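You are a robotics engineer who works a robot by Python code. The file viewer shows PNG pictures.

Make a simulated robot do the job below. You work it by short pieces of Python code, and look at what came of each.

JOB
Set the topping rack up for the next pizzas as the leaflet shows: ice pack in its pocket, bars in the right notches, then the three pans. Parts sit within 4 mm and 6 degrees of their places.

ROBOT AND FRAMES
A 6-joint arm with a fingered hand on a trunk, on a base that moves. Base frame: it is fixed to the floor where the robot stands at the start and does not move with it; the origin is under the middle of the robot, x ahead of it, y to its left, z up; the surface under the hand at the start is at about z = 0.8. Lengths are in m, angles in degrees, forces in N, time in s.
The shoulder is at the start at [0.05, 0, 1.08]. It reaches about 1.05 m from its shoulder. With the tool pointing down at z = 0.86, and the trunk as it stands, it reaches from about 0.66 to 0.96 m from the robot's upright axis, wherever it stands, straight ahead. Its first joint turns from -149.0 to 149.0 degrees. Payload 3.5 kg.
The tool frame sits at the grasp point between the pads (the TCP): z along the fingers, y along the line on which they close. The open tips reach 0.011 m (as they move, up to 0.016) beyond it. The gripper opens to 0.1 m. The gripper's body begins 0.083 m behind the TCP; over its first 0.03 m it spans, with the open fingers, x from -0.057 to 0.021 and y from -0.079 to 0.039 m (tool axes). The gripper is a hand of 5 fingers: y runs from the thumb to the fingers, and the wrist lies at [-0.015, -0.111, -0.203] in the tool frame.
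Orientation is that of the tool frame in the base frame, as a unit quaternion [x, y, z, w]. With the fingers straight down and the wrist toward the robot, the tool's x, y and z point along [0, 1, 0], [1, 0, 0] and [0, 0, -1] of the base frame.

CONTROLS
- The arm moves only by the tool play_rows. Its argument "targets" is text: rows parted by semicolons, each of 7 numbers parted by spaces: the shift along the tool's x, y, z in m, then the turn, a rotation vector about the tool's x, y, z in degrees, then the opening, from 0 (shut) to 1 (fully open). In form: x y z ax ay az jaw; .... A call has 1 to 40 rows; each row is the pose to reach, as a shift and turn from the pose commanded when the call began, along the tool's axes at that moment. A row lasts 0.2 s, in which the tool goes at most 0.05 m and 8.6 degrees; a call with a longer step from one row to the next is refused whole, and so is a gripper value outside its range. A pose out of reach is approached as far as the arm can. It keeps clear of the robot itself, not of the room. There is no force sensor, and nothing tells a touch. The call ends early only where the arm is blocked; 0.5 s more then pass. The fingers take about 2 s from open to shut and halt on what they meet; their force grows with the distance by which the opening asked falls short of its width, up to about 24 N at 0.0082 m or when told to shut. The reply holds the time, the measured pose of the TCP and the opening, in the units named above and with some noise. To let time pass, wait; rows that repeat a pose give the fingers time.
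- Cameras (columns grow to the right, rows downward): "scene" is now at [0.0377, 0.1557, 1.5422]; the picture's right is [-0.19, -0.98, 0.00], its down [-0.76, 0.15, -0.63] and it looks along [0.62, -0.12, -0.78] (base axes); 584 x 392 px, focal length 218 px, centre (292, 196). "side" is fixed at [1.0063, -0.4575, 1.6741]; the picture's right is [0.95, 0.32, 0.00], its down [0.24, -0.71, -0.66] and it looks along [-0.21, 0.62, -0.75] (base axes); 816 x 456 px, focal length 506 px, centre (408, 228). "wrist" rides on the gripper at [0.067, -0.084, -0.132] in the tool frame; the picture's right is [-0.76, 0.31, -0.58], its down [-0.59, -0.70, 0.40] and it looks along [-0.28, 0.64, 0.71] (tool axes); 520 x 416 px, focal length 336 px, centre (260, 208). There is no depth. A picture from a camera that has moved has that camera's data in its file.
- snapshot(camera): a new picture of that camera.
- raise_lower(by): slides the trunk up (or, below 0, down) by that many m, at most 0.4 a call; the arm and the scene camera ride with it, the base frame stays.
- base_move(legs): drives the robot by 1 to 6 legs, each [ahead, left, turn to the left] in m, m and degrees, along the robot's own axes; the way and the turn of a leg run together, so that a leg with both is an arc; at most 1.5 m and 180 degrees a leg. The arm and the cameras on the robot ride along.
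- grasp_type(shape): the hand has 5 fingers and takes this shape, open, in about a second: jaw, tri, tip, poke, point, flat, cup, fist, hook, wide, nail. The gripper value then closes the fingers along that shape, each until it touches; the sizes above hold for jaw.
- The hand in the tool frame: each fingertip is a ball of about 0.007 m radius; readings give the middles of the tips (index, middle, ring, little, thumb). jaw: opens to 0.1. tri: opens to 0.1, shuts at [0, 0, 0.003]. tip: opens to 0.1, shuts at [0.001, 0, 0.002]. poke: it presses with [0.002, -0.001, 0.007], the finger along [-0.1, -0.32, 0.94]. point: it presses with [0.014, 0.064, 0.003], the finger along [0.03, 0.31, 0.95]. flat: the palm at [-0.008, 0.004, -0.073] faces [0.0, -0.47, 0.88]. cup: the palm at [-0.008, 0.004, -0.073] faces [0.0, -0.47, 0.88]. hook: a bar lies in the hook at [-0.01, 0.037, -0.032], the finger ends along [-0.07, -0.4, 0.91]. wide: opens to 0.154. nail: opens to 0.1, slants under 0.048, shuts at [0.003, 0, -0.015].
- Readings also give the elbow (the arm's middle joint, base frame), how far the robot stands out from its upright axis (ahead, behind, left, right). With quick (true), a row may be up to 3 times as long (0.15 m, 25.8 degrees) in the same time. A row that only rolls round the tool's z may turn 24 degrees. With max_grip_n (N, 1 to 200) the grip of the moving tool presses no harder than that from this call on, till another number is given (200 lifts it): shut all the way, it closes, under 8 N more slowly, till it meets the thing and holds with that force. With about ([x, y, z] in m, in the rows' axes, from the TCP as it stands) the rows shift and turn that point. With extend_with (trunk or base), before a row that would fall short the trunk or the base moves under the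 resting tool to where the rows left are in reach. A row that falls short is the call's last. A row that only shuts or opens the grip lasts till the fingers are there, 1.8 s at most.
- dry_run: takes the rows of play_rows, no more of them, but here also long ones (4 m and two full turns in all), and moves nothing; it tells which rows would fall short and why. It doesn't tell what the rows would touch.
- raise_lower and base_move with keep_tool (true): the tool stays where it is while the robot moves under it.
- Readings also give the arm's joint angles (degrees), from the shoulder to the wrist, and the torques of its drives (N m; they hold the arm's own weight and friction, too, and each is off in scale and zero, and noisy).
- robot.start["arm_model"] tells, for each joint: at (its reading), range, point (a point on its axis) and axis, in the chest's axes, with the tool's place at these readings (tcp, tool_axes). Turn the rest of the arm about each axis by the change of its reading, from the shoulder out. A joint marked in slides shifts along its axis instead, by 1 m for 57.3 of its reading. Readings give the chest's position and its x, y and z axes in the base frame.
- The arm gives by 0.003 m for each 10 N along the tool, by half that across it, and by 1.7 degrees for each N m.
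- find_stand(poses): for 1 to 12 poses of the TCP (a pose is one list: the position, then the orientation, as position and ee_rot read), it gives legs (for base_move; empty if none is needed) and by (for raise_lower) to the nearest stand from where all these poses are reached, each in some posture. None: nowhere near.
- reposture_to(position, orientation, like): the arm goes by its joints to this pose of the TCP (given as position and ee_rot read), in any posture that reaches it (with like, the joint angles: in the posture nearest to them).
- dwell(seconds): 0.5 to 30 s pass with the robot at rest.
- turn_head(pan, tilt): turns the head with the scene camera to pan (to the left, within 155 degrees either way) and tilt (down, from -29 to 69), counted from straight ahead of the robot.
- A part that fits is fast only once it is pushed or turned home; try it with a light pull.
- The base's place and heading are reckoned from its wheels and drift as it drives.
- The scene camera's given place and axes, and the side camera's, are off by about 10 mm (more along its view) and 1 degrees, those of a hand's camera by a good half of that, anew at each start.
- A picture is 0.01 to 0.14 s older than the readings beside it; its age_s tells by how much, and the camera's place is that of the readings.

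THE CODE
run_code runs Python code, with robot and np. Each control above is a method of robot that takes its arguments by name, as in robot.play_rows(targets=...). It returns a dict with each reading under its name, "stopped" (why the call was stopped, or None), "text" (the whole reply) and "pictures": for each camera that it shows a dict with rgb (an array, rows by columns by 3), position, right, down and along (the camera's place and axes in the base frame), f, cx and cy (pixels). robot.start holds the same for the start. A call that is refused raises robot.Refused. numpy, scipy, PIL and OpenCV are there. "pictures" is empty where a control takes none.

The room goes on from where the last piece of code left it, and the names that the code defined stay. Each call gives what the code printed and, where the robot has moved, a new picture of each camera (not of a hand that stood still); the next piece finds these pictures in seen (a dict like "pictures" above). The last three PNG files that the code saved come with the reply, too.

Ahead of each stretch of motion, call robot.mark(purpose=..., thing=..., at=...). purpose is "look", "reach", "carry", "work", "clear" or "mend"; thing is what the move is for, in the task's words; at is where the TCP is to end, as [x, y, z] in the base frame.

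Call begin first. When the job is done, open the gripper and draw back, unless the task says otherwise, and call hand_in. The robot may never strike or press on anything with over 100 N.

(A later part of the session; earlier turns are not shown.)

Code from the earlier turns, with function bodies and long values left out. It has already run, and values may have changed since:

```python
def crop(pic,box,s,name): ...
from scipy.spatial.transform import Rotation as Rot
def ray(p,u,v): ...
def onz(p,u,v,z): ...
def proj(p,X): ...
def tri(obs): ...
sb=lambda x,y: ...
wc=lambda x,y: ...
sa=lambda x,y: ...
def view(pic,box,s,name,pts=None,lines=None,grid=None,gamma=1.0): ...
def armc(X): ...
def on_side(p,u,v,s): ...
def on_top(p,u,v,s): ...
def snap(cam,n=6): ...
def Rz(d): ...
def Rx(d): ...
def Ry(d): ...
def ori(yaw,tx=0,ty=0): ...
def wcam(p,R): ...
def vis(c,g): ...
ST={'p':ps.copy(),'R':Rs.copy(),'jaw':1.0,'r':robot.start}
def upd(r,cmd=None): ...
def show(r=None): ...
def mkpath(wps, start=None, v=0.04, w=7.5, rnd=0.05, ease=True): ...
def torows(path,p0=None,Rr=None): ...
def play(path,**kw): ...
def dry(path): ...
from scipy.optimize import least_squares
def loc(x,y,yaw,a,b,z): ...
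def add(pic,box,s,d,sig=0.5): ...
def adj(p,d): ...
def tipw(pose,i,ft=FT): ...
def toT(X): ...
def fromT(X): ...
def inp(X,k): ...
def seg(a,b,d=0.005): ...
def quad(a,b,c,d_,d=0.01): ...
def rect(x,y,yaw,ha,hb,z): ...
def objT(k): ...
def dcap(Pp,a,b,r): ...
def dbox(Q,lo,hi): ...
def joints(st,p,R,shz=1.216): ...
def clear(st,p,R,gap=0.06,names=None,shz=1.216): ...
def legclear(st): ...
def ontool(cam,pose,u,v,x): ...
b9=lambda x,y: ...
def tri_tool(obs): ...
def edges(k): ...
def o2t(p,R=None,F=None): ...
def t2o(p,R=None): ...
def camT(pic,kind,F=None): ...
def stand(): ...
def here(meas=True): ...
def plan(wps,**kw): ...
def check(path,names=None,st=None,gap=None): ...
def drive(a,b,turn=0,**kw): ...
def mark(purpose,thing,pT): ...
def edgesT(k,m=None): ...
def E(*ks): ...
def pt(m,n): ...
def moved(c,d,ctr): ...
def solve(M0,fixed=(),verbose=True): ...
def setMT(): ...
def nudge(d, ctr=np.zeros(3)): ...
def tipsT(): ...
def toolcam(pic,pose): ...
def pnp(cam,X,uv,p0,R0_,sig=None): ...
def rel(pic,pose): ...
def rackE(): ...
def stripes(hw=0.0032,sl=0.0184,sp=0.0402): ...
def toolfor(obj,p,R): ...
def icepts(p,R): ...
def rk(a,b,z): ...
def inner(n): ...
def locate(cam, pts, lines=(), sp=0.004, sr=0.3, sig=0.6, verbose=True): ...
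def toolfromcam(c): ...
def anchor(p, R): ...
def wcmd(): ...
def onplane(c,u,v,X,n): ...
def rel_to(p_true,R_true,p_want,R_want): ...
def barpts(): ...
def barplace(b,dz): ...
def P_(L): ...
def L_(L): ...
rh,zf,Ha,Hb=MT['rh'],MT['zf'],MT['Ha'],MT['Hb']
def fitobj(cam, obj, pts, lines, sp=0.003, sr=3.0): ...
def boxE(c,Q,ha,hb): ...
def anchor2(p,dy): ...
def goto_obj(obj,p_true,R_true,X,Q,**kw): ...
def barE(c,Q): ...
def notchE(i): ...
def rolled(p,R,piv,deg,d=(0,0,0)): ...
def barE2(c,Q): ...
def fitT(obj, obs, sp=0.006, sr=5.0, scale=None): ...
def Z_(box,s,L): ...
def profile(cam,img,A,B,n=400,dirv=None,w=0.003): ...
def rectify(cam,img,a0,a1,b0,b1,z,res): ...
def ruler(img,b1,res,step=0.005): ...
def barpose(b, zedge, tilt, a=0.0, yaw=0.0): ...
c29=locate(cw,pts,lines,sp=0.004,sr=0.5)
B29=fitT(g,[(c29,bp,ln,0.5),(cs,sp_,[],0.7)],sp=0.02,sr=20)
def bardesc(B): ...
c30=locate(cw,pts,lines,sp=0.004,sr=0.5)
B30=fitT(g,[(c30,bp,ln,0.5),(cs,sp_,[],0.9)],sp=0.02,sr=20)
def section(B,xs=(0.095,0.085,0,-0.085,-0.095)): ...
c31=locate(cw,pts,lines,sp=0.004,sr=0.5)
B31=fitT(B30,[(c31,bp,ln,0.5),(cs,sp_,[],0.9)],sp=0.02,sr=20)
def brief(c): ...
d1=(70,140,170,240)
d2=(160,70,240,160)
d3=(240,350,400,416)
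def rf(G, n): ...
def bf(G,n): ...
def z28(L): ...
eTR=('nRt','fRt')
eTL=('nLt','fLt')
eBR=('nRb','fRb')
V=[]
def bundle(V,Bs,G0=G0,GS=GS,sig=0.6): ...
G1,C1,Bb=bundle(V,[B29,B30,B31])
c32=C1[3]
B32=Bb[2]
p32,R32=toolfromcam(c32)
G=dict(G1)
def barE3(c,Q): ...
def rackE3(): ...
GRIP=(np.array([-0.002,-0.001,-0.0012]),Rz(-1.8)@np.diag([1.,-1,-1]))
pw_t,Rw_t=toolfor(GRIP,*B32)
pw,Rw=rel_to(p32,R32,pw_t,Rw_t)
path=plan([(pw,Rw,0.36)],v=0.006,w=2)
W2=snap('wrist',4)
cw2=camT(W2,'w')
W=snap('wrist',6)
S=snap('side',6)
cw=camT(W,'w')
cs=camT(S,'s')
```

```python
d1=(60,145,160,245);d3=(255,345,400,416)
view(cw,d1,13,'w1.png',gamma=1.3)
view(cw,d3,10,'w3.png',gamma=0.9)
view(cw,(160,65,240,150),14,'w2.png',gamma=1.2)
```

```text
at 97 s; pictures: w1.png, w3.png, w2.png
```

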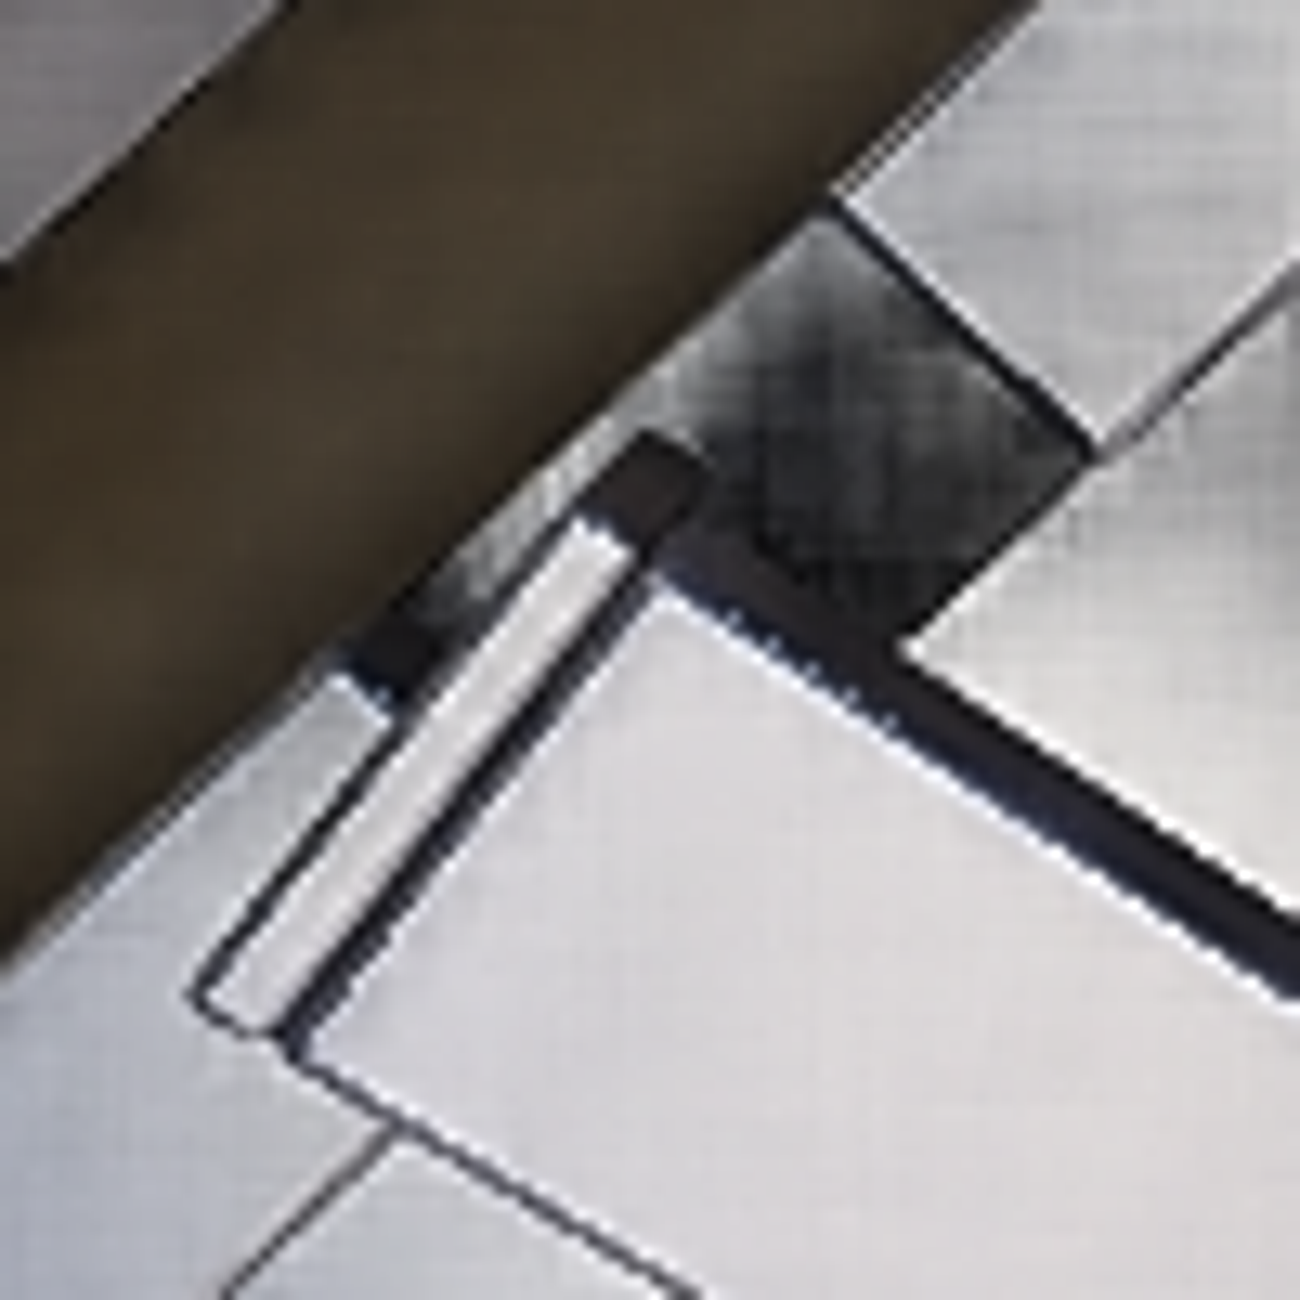

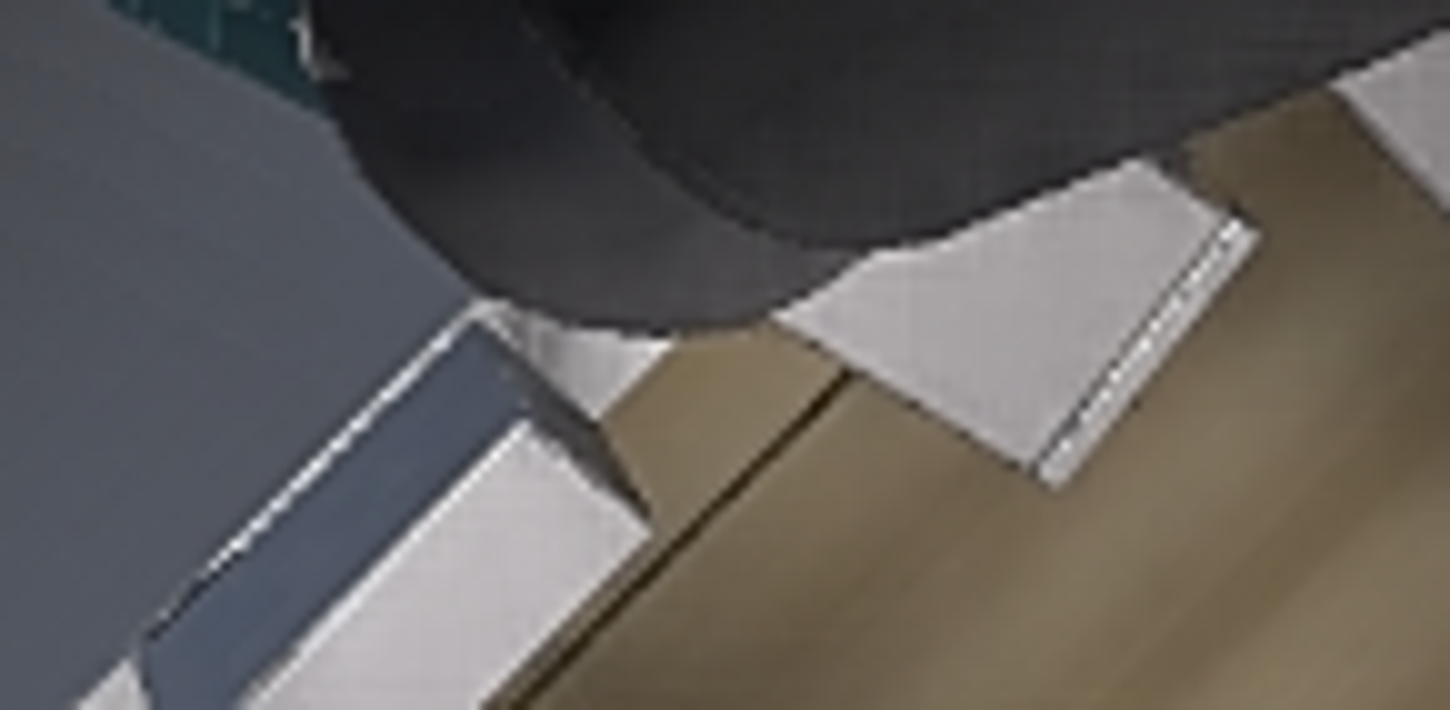

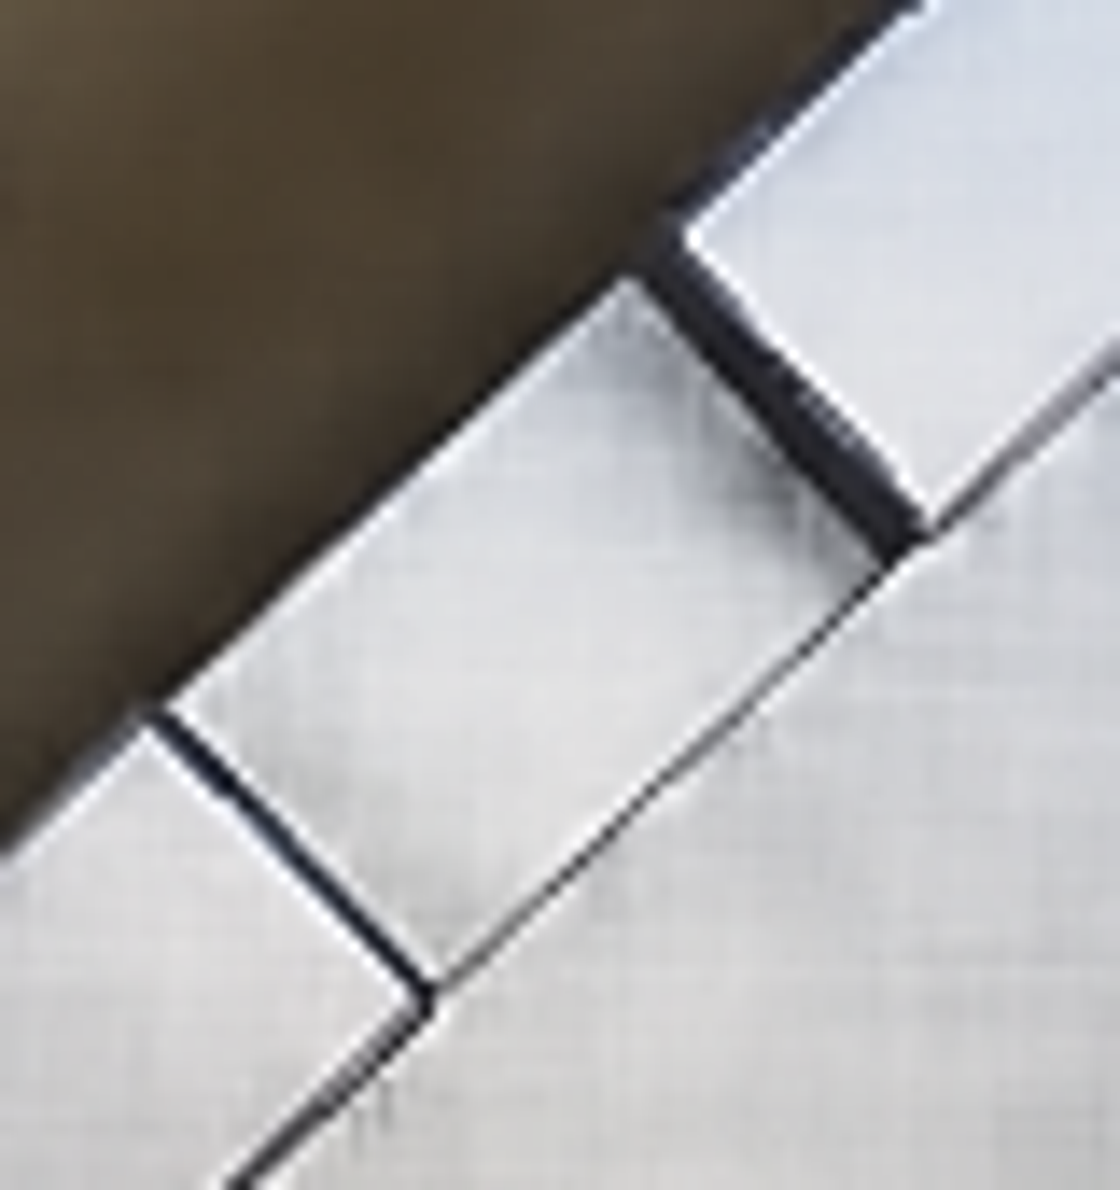

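```python
d2=(160,65)
V.append(dict(cam=cw,bar=3,rp=z28([('n4o',104,676),('n4i',171,727),('n5i',66,825),('n5ib',86,805)])+Z_(d2,14,[('n0o',668,220),('n0i',935,535),('n1o',143,705),('n1i',437,1005),('n0ib',893,570)])+Z_(d1,13,[('n2o',830,185),('n2i',1108,460),('n3o',325,655)])+Z_(d3,10,[('f3i',525,415),('f3o',655,525),('f3ib',478,310),('f3ob',598,420),('f4ib',135,650)]),
  rl=z28([('CoNL','CoFL',1100,2),('CoNL','CoFL',1392,495),('CiNL','CiFL',1302,457),('CiNL','CiFL',1018,2),('CoNL','CoNR',822,2),('CiNL','CiNR',938,2)]),
  bp=Z_(d1,13,[('nRt',185,998),('nLt',578,502),('nLf',645,425)])+Z_(d3,10,[('fRt',1057,493),('fLt',1263,233)]),
  bl=Z_(d1,13,[(*eTR,700,1298),(*eTL,1298,1005),('nLb','fLb',1298,915),('nLb','fLb',905,658)])+z28([(*eTR,668,893),(*eTL,795,853)])+Z_(d3,10,[(*eTR,775,318),(*eTL,1140,157)])))
G2,C2,Bb=bundle(V,list(Bb)+[(np.array([0.006,0.03,0.906]),Rz(189))])
c33=C2[4];B33=Bb[3];bardesc(B33);section(B33);p33,R33=toolfromcam(c33);print(p33,here()[0],here(False)[0],np.degrees(Rot.from_matrix(R33@here(False)[1].T).as_rotvec()))
print([np.round(B33[1].T@(p33+R33@np.array(t)-B33[0]),4) for t in ST['r']['fingertips']])
G=dict(G2)
view(cs,(395,120,505,195),13,'s.png',lines=barE3(*B33)+rackE3(),gamma=0.8,pts=[p33+R33@np.array(t) for t in ST['r']['fingertips']])
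view(c33,(0,0,520,416),2.8,'w.png',lines=barE3(*B33)+rackE3(),pts=[p33+R33@np.array(t) for t in ST['r']['fingertips']])
print('before closing, bar in tool',R33.T@(Bb[2][0]-p33),np.degrees(Rot.from_matrix(R33.T@Bb[2][1]@np.diag([1.,-1,-1])).as_rotvec()))
```

```text
{'n1': '81.2±0.3', 'n2': '27.0±0.1', 'nw': '23.6±0.1', 'ta': '13.2±0.1', 'Ha': '91.4±0.3', 'Hb': '192.7±0.7', 'tb': '13.6±0.2', 'nd': '9.1±0.3', 'bl': '95.6±0.6', 'bw': '10.1±0.1', 'th': '16.7±0.3', 'tk': '8.5±0.2'}
0.51 [ 0.1  0.1 -0.3  0.  -0.3 -0.7  1.   0.5  0.6 -0.5  0.4  0.7 -1.3 -0.9  0.6  0.8 -0.2 -0.  -0.4  0.1  0.3  0.2 -0.7 -0.1 -0.2 -1.2  0.1  1.1 -0.3  0.6 -0.
 -0.1  0.2  0.   0.  -0.  -0.2 -0.1 -0.   0.2 -0.1]
0.5 [ 0.3  0.1 -0.2 -0.3 -0.5  0.  -0.3  0.5 -0.2  0.   0.2  0.6  0.2 -1.1  0.9  0.  -0.5  1.4 -0.  -0.4  0.1 -0.5 -0.6  0.3  0.  -0.1  0.  -0.7  0.5  0.5  1.4
 -0.9 -0.2  0.   0.1  0.   0.6 -0.3 -0.3 -0.3  0.6 -0.3  0.1  0.  -0.3 -0.3 -0.5]
0.48 [ 0.4  0.2  0.1 -0.7 -0.4  0.4 -0.4  0.4 -0.  -0.1 -0.   0.4  0.1 -1.3  0.5 -0.  -0.6  1.4  0.9  0.3 -0.2 -0.6  0.2 -0.3  0.7 -1.  -0.3  0.1 -0.2 -0.1  0.
  0.7  0.  -0.2  0.4  0.2 -0.1  0.1  0.3  0.1  0.1 -0.1 -0.5]
0.48 [ 1.2 -0.8 -0.1 -0.2 -0.2  0.2  1.  -0.4 -0.6  0.5 -0.1 -0.5  0.  -0.2 -0.   0.   0.3 -0.1 -0.3 -0.1  0.  -0.4 -0.2  0.3  1.1  0.4 -0.8  0.1 -1.7  0.1 -0.3
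  0.   0.6 -0.1 -0.3 -0.   0.1  0.1 -0.1  0.1 -0.1  0.4  0.   0.2 -0.3  0.3  0.1 -0.1 -0.5 -0.1  1.   0.5]
0.43 [-0.3 -0.1 -0.1  0.2  0.1  0.5  0.7 -0.7 -0.1  0.2 -0.  -0.2  0.9 -0.2  0.1 -0.2  0.2 -1.  -0.6  1.  -0.4  0.1  0.8  0.   0.2 -0.  -0.2 -0.2 -0.4  0.5 -0.3
  0.1  0.2  0.2  0.2  0.1 -0.4 -0.3 -0.4 -0.   0.3 -0.3 -0.6  0.2  0.4  0.   0.  -0.5 -0.1  0.4 -0.3  1.  -0.5 -0.  -1.1  0.7 -0.   0.1]
bar sd [0.6 0.4 1.2] [1.05 0.71 0.21]
centre [0.0066 0.0325 0.906 ] yaw 8.14 pitch(near up) 2.08 roll(left low) -0.91
near tab bottom L/R [-0.0899  0.0292  0.0004] [-0.087  0.009  0.   ] under L/R [-0.0793  0.0306  0.006 ] [-0.0765  0.0104  0.0057]
far tab bottom L/R [ 0.0989  0.0562 -0.0065] [ 0.1018  0.036  -0.0069] under L/R [ 0.0888  0.0547 -0.0002] [ 0.0917  0.0345 -0.0005]
x 0.095 TL(a -88.9 b 29.1 z 16.3) TR(a -86.0 b 8.9 z 16.0) BR(a -86.4 b 9.0 z 6.0) BL(a -89.2 b 29.2 z 6.3)
x 0.085 TL(a -79.0 b 30.5 z 16.0) TR(a -76.1 b 10.3 z 15.7) BR(a -76.5 b 10.4 z 5.7) BL(a -79.3 b 30.6 z 6.0)
x 0 TL(a 5.1 b 42.6 z 12.9) TR(a 8.0 b 22.3 z 12.6) BR(a 7.6 b 22.5 z 2.6) BL(a 4.8 b 42.7 z 2.9)
x -0.085 TL(a 89.2 b 54.6 z 9.8) TR(a 92.1 b 34.4 z 9.5) BR(a 91.7 b 34.5 z -0.5) BL(a 88.8 b 54.7 z -0.2)
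x -0.095 TL(a 99.1 b 56.0 z 9.5) TR(a 102.0 b 35.8 z 9.1) BR(a 101.6 b 35.9 z -0.9) BL(a 98.7 b 56.1 z -0.5)
[0.0018 0.0466 0.905 ] [-0.0008  0.0468  0.9081] [0.0015 0.0471 0.9015] [-0.2967  0.0392  0.5626]
[array([ 0.0083, -0.0188, -0.01  ]), array([-0.0088, -0.0179, -0.0086]), array([-0.0249, -0.0191, -0.0024]), array([-0.039 , -0.0291,  0.0046]), array([ 0.0038, -0.0016,  0.0065])]
before closing, bar in tool [-0.0018 -0.0005 -0.0003] [-0.887   0.2301 -1.7067]
at 97 s; pictures: s.png, w.png
```

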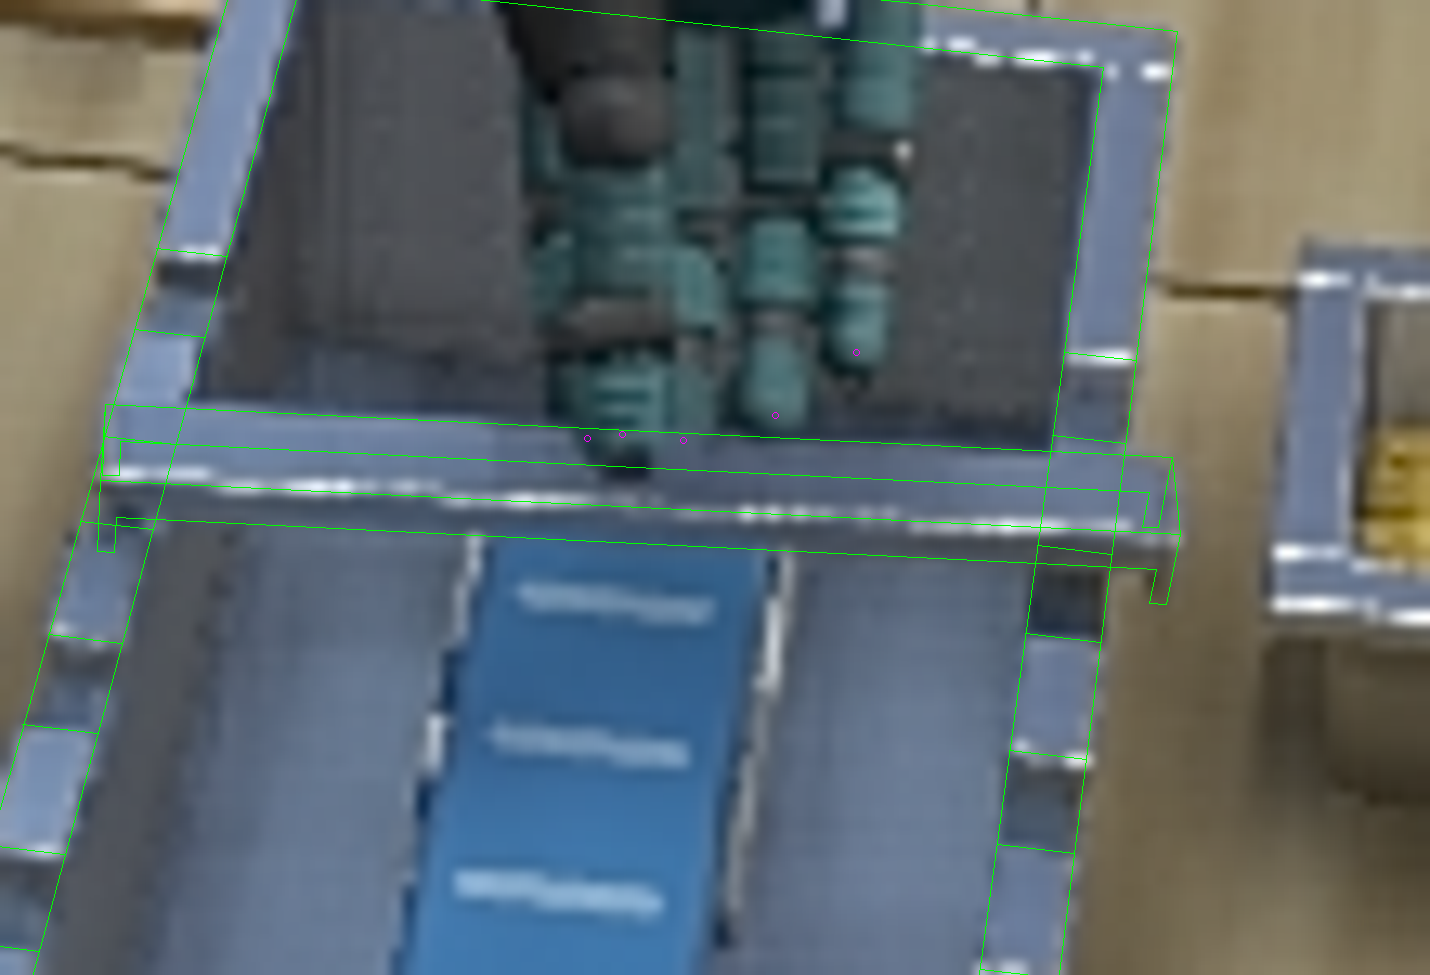

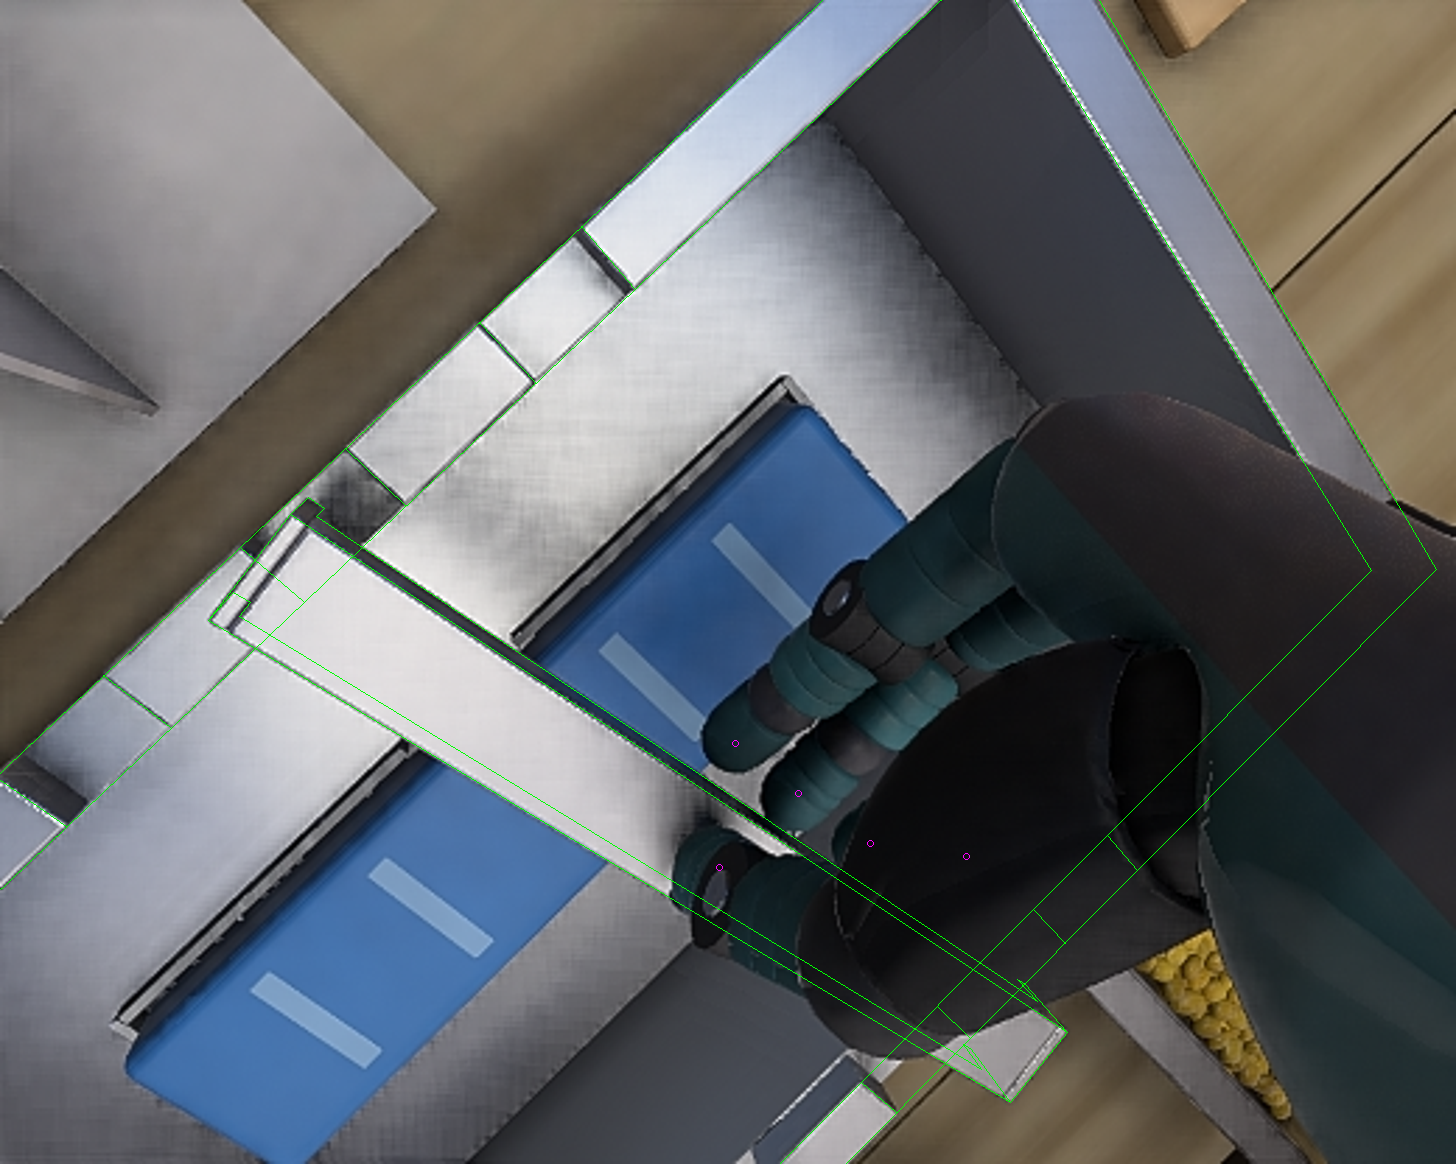

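```python
bl=G['bl'];bw=G['bw']
Bf=(B33[0],Rz(8.14)@Ry(2.0)@Rz(180));bardesc(Bf)
GRIP=(np.array([-0.002,-0.002,-0.003]),Rz(-1.8)@np.diag([1.,-1,-1]))
pw_t,Rw_t=toolfor(GRIP,*Bf);pw,Rw=rel_to(p33,R33,pw_t,Rw_t);pw=pw+[0,0,0.002]  # the arm stands 2 mm lower when upright
pc,Rc=here(False)
path=[(*t2o(pc+[0,0,0.001],Rc),0.25)]
path+=mkpath([(*t2o((pc+pw)/2+[0,0,0.003],Rot.concatenate([Rot.from_matrix(Rc),Rot.from_matrix(Rw)]).mean().as_matrix()),0.52),(*t2o(pw,Rw),0.40)],start=(path[0][0],path[0][1],0.4),v=0.02,w=6,rnd=0.01)
check(path,gap=0.045)
for p,R,j in path:
    p_,R_=o2t(p,R);p_=p_+(p33-pc);g=j*0.05+0.008
    print(round(j,2),np.round(Bf[1].T@(p_+R_@[0,-g,0.003]-Bf[0])*1000,1),np.round(Bf[1].T@(p_+R_@[0.006,g,0.004]-Bf[0])*1000,1))
mark('mend','first bar',pw)
play(path);show()
W=snap('wrist',6);S=snap('side',6)
cw=camT(W,'w');cs=camT(S,'s')
view(cw,(0,0,520,416),2.8,'w.png')
view(cs,(395,120,505,195),13,'s.png',gamma=0.8)
```

```text
centre [0.0066 0.0325 0.906 ] yaw 8.14 pitch(near up) 2.0 roll(left low) 0.0
near tab bottom L/R [-0.09    0.0289  0.0001] [-0.0871  0.0088  0.0001] under L/R [-0.0793  0.0304  0.0057] [-0.0764  0.0104  0.0057]
far tab bottom L/R [ 0.0991  0.0559 -0.0066] [ 0.102   0.0359 -0.0066] under L/R [ 0.0889  0.0545 -0.0002] [ 0.0917  0.0344 -0.0002]
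rows 10 L 0.739 0.784 j6 75 83 j7 -81 -62 {'leaf': (29, 'slide', 9), 'rack': (31, 'fing', 0), 'ice': (44, 'fing', 0)}
0.25 [ 3.8  2.7 11.3] [  7.3 -27.3 -17.2]
0.42 [ 4.1 10.7 15.8] [  6.9 -33.8 -21.4]
0.45 [ 4.  15.  14.8] [  6.9 -35.5 -19.6]
0.48 [ 3.9 19.3 13.4] [  6.9 -37.  -17.4]
0.51 [ 3.8 23.3 11.6] [  6.9 -38.4 -14.8]
0.5 [ 3.7 25.2  8. ] [  6.9 -37.7 -12.1]
0.47 [ 3.5 25.7  3.8] [  6.9 -35.6  -9.5]
0.43 [ 3.3 26.  -0.2] [  6.9 -33.3  -7.2]
0.41 [ 3.2 26.  -2.9] [  6.9 -31.3  -5.5]
0.4 [ 3.1 25.9 -4.1] [  6.9 -30.3  -4.8]
err mm [-1.6 -0.7  6.7] deg [-0.1  -0.05  0.01]
  stopped None
  time 100.0
  position [0.7882, 0.417, 0.9083]
  ee_rot [-0.131, 0.991, -0.002, -0.02]
  finger_gap 0.04
  fingertips [[0.006, 0.0259, 0.0042], [-0.0117, 0.0277, 0.0033], [-0.0267, 0.0285, 0.0009], [-0.0418, 0.0282, -0.0115], [-0.0004, -0.0279, 0.0031]]
  joint angles [-31.0, 81.6, 0.0, 14.6, 37.5, -75.3, -80.6]
  joint torques [0.42, 19.22, 0.25, -3.74, 0.78, 0.15, 0.15]
  trunk travel left (down, up) [-0.712, -0.002]
  robot x, y, heading [0.1677, -0.0662, 0.3]
  chest position [0.1701, -0.0642, 1.2174]
at 100 s; pictures: scene, wrist, side, w.png, s.png
```

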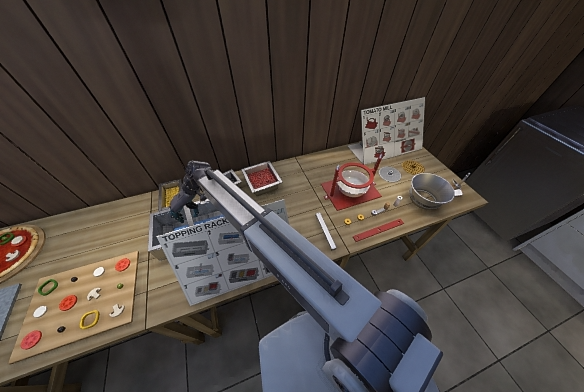

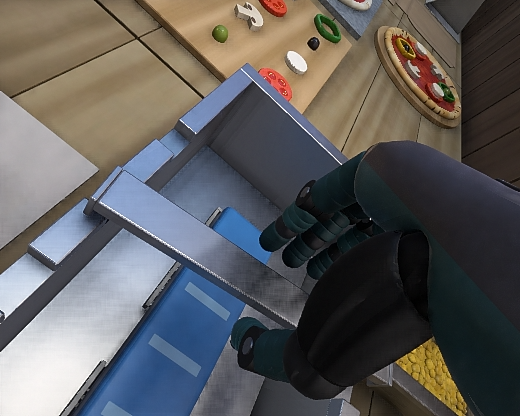

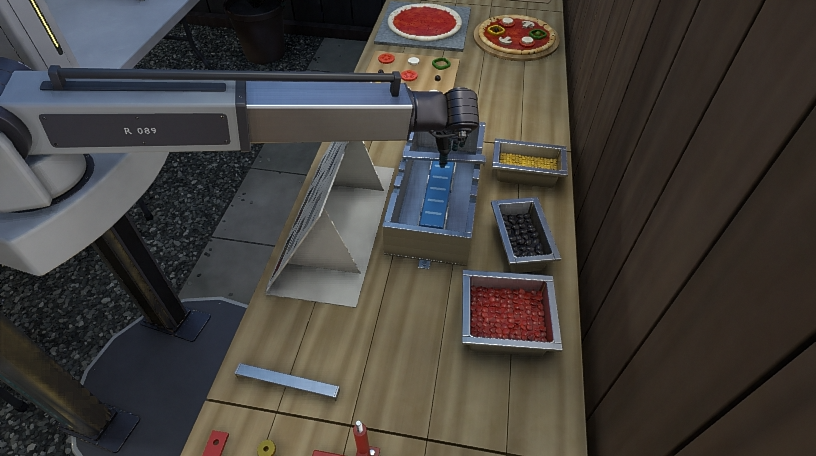

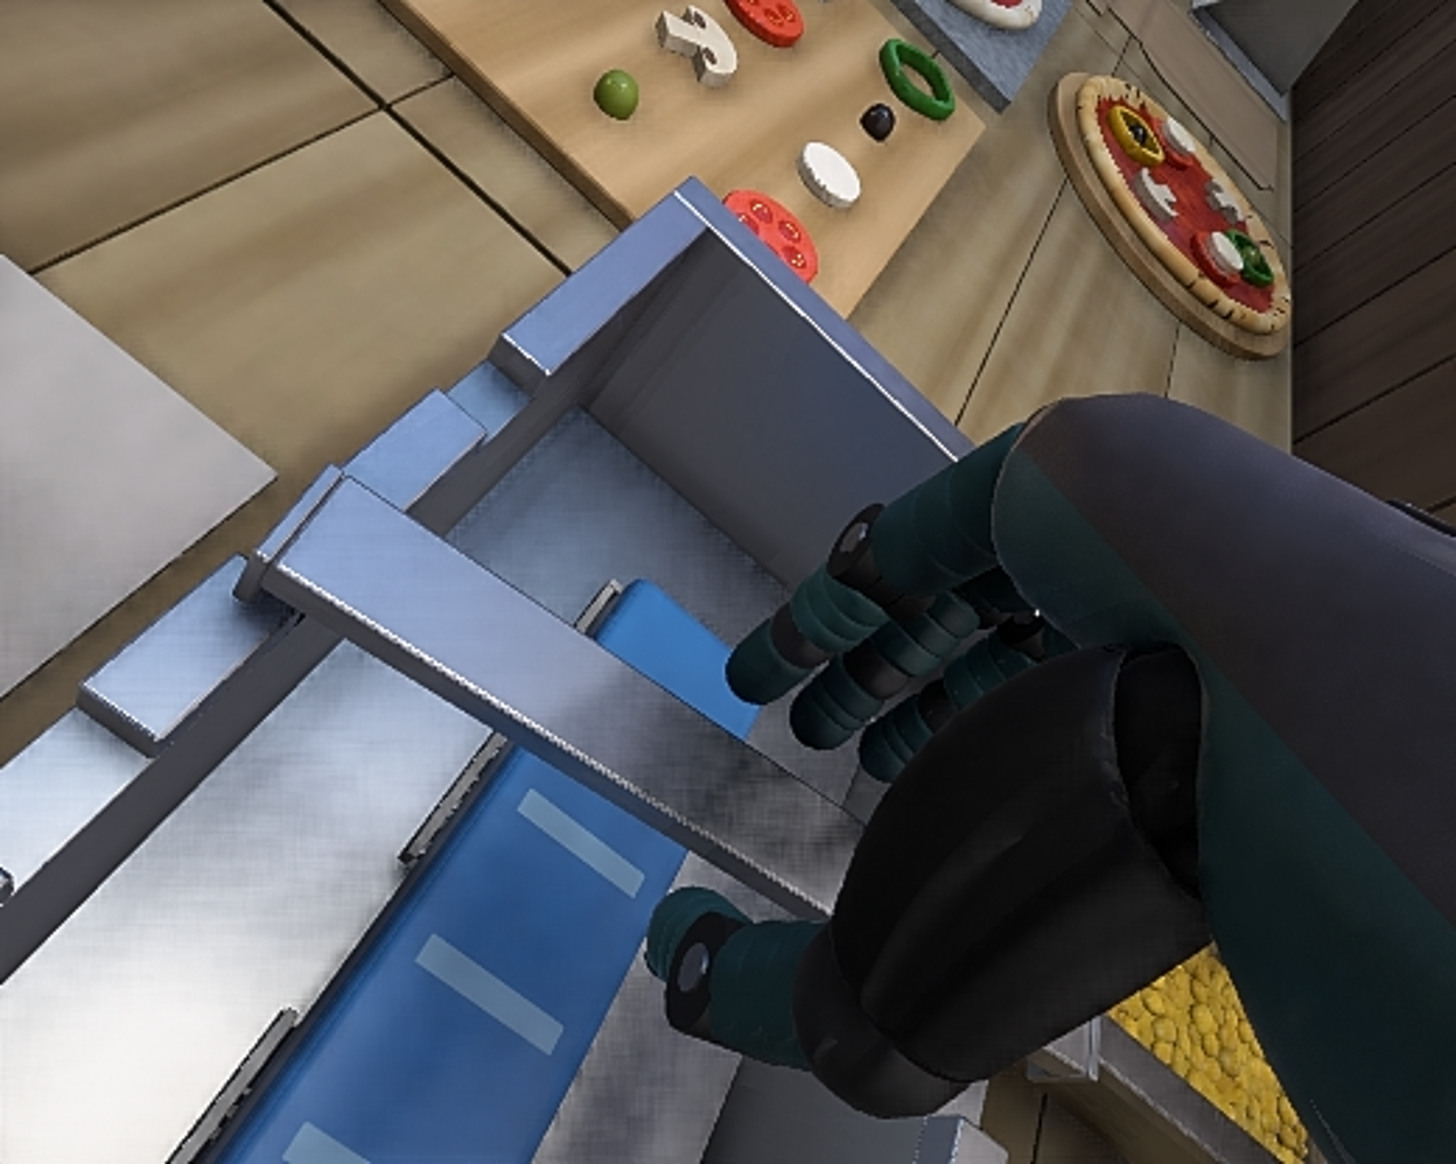

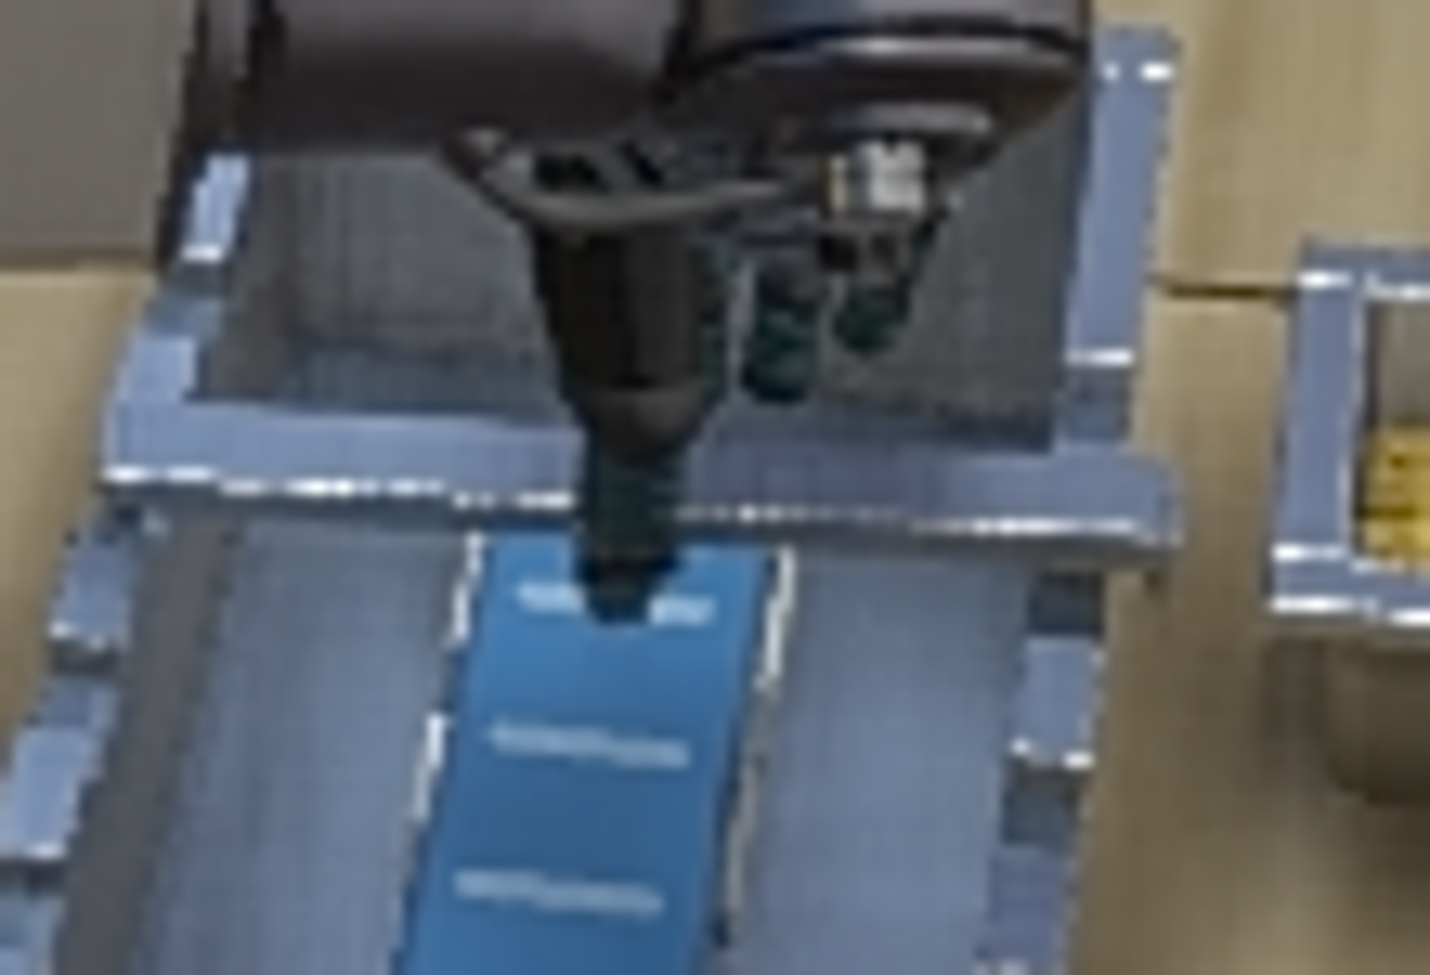

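```python
d1=(70,125,185,240);d3=(305,345,405,416)
view(cw,d1,12,'w1.png',gamma=0.9)
view(cw,d3,14,'w3.png',gamma=0.8)
```

```text
at 100 s; pictures: w1.png, w3.png
```

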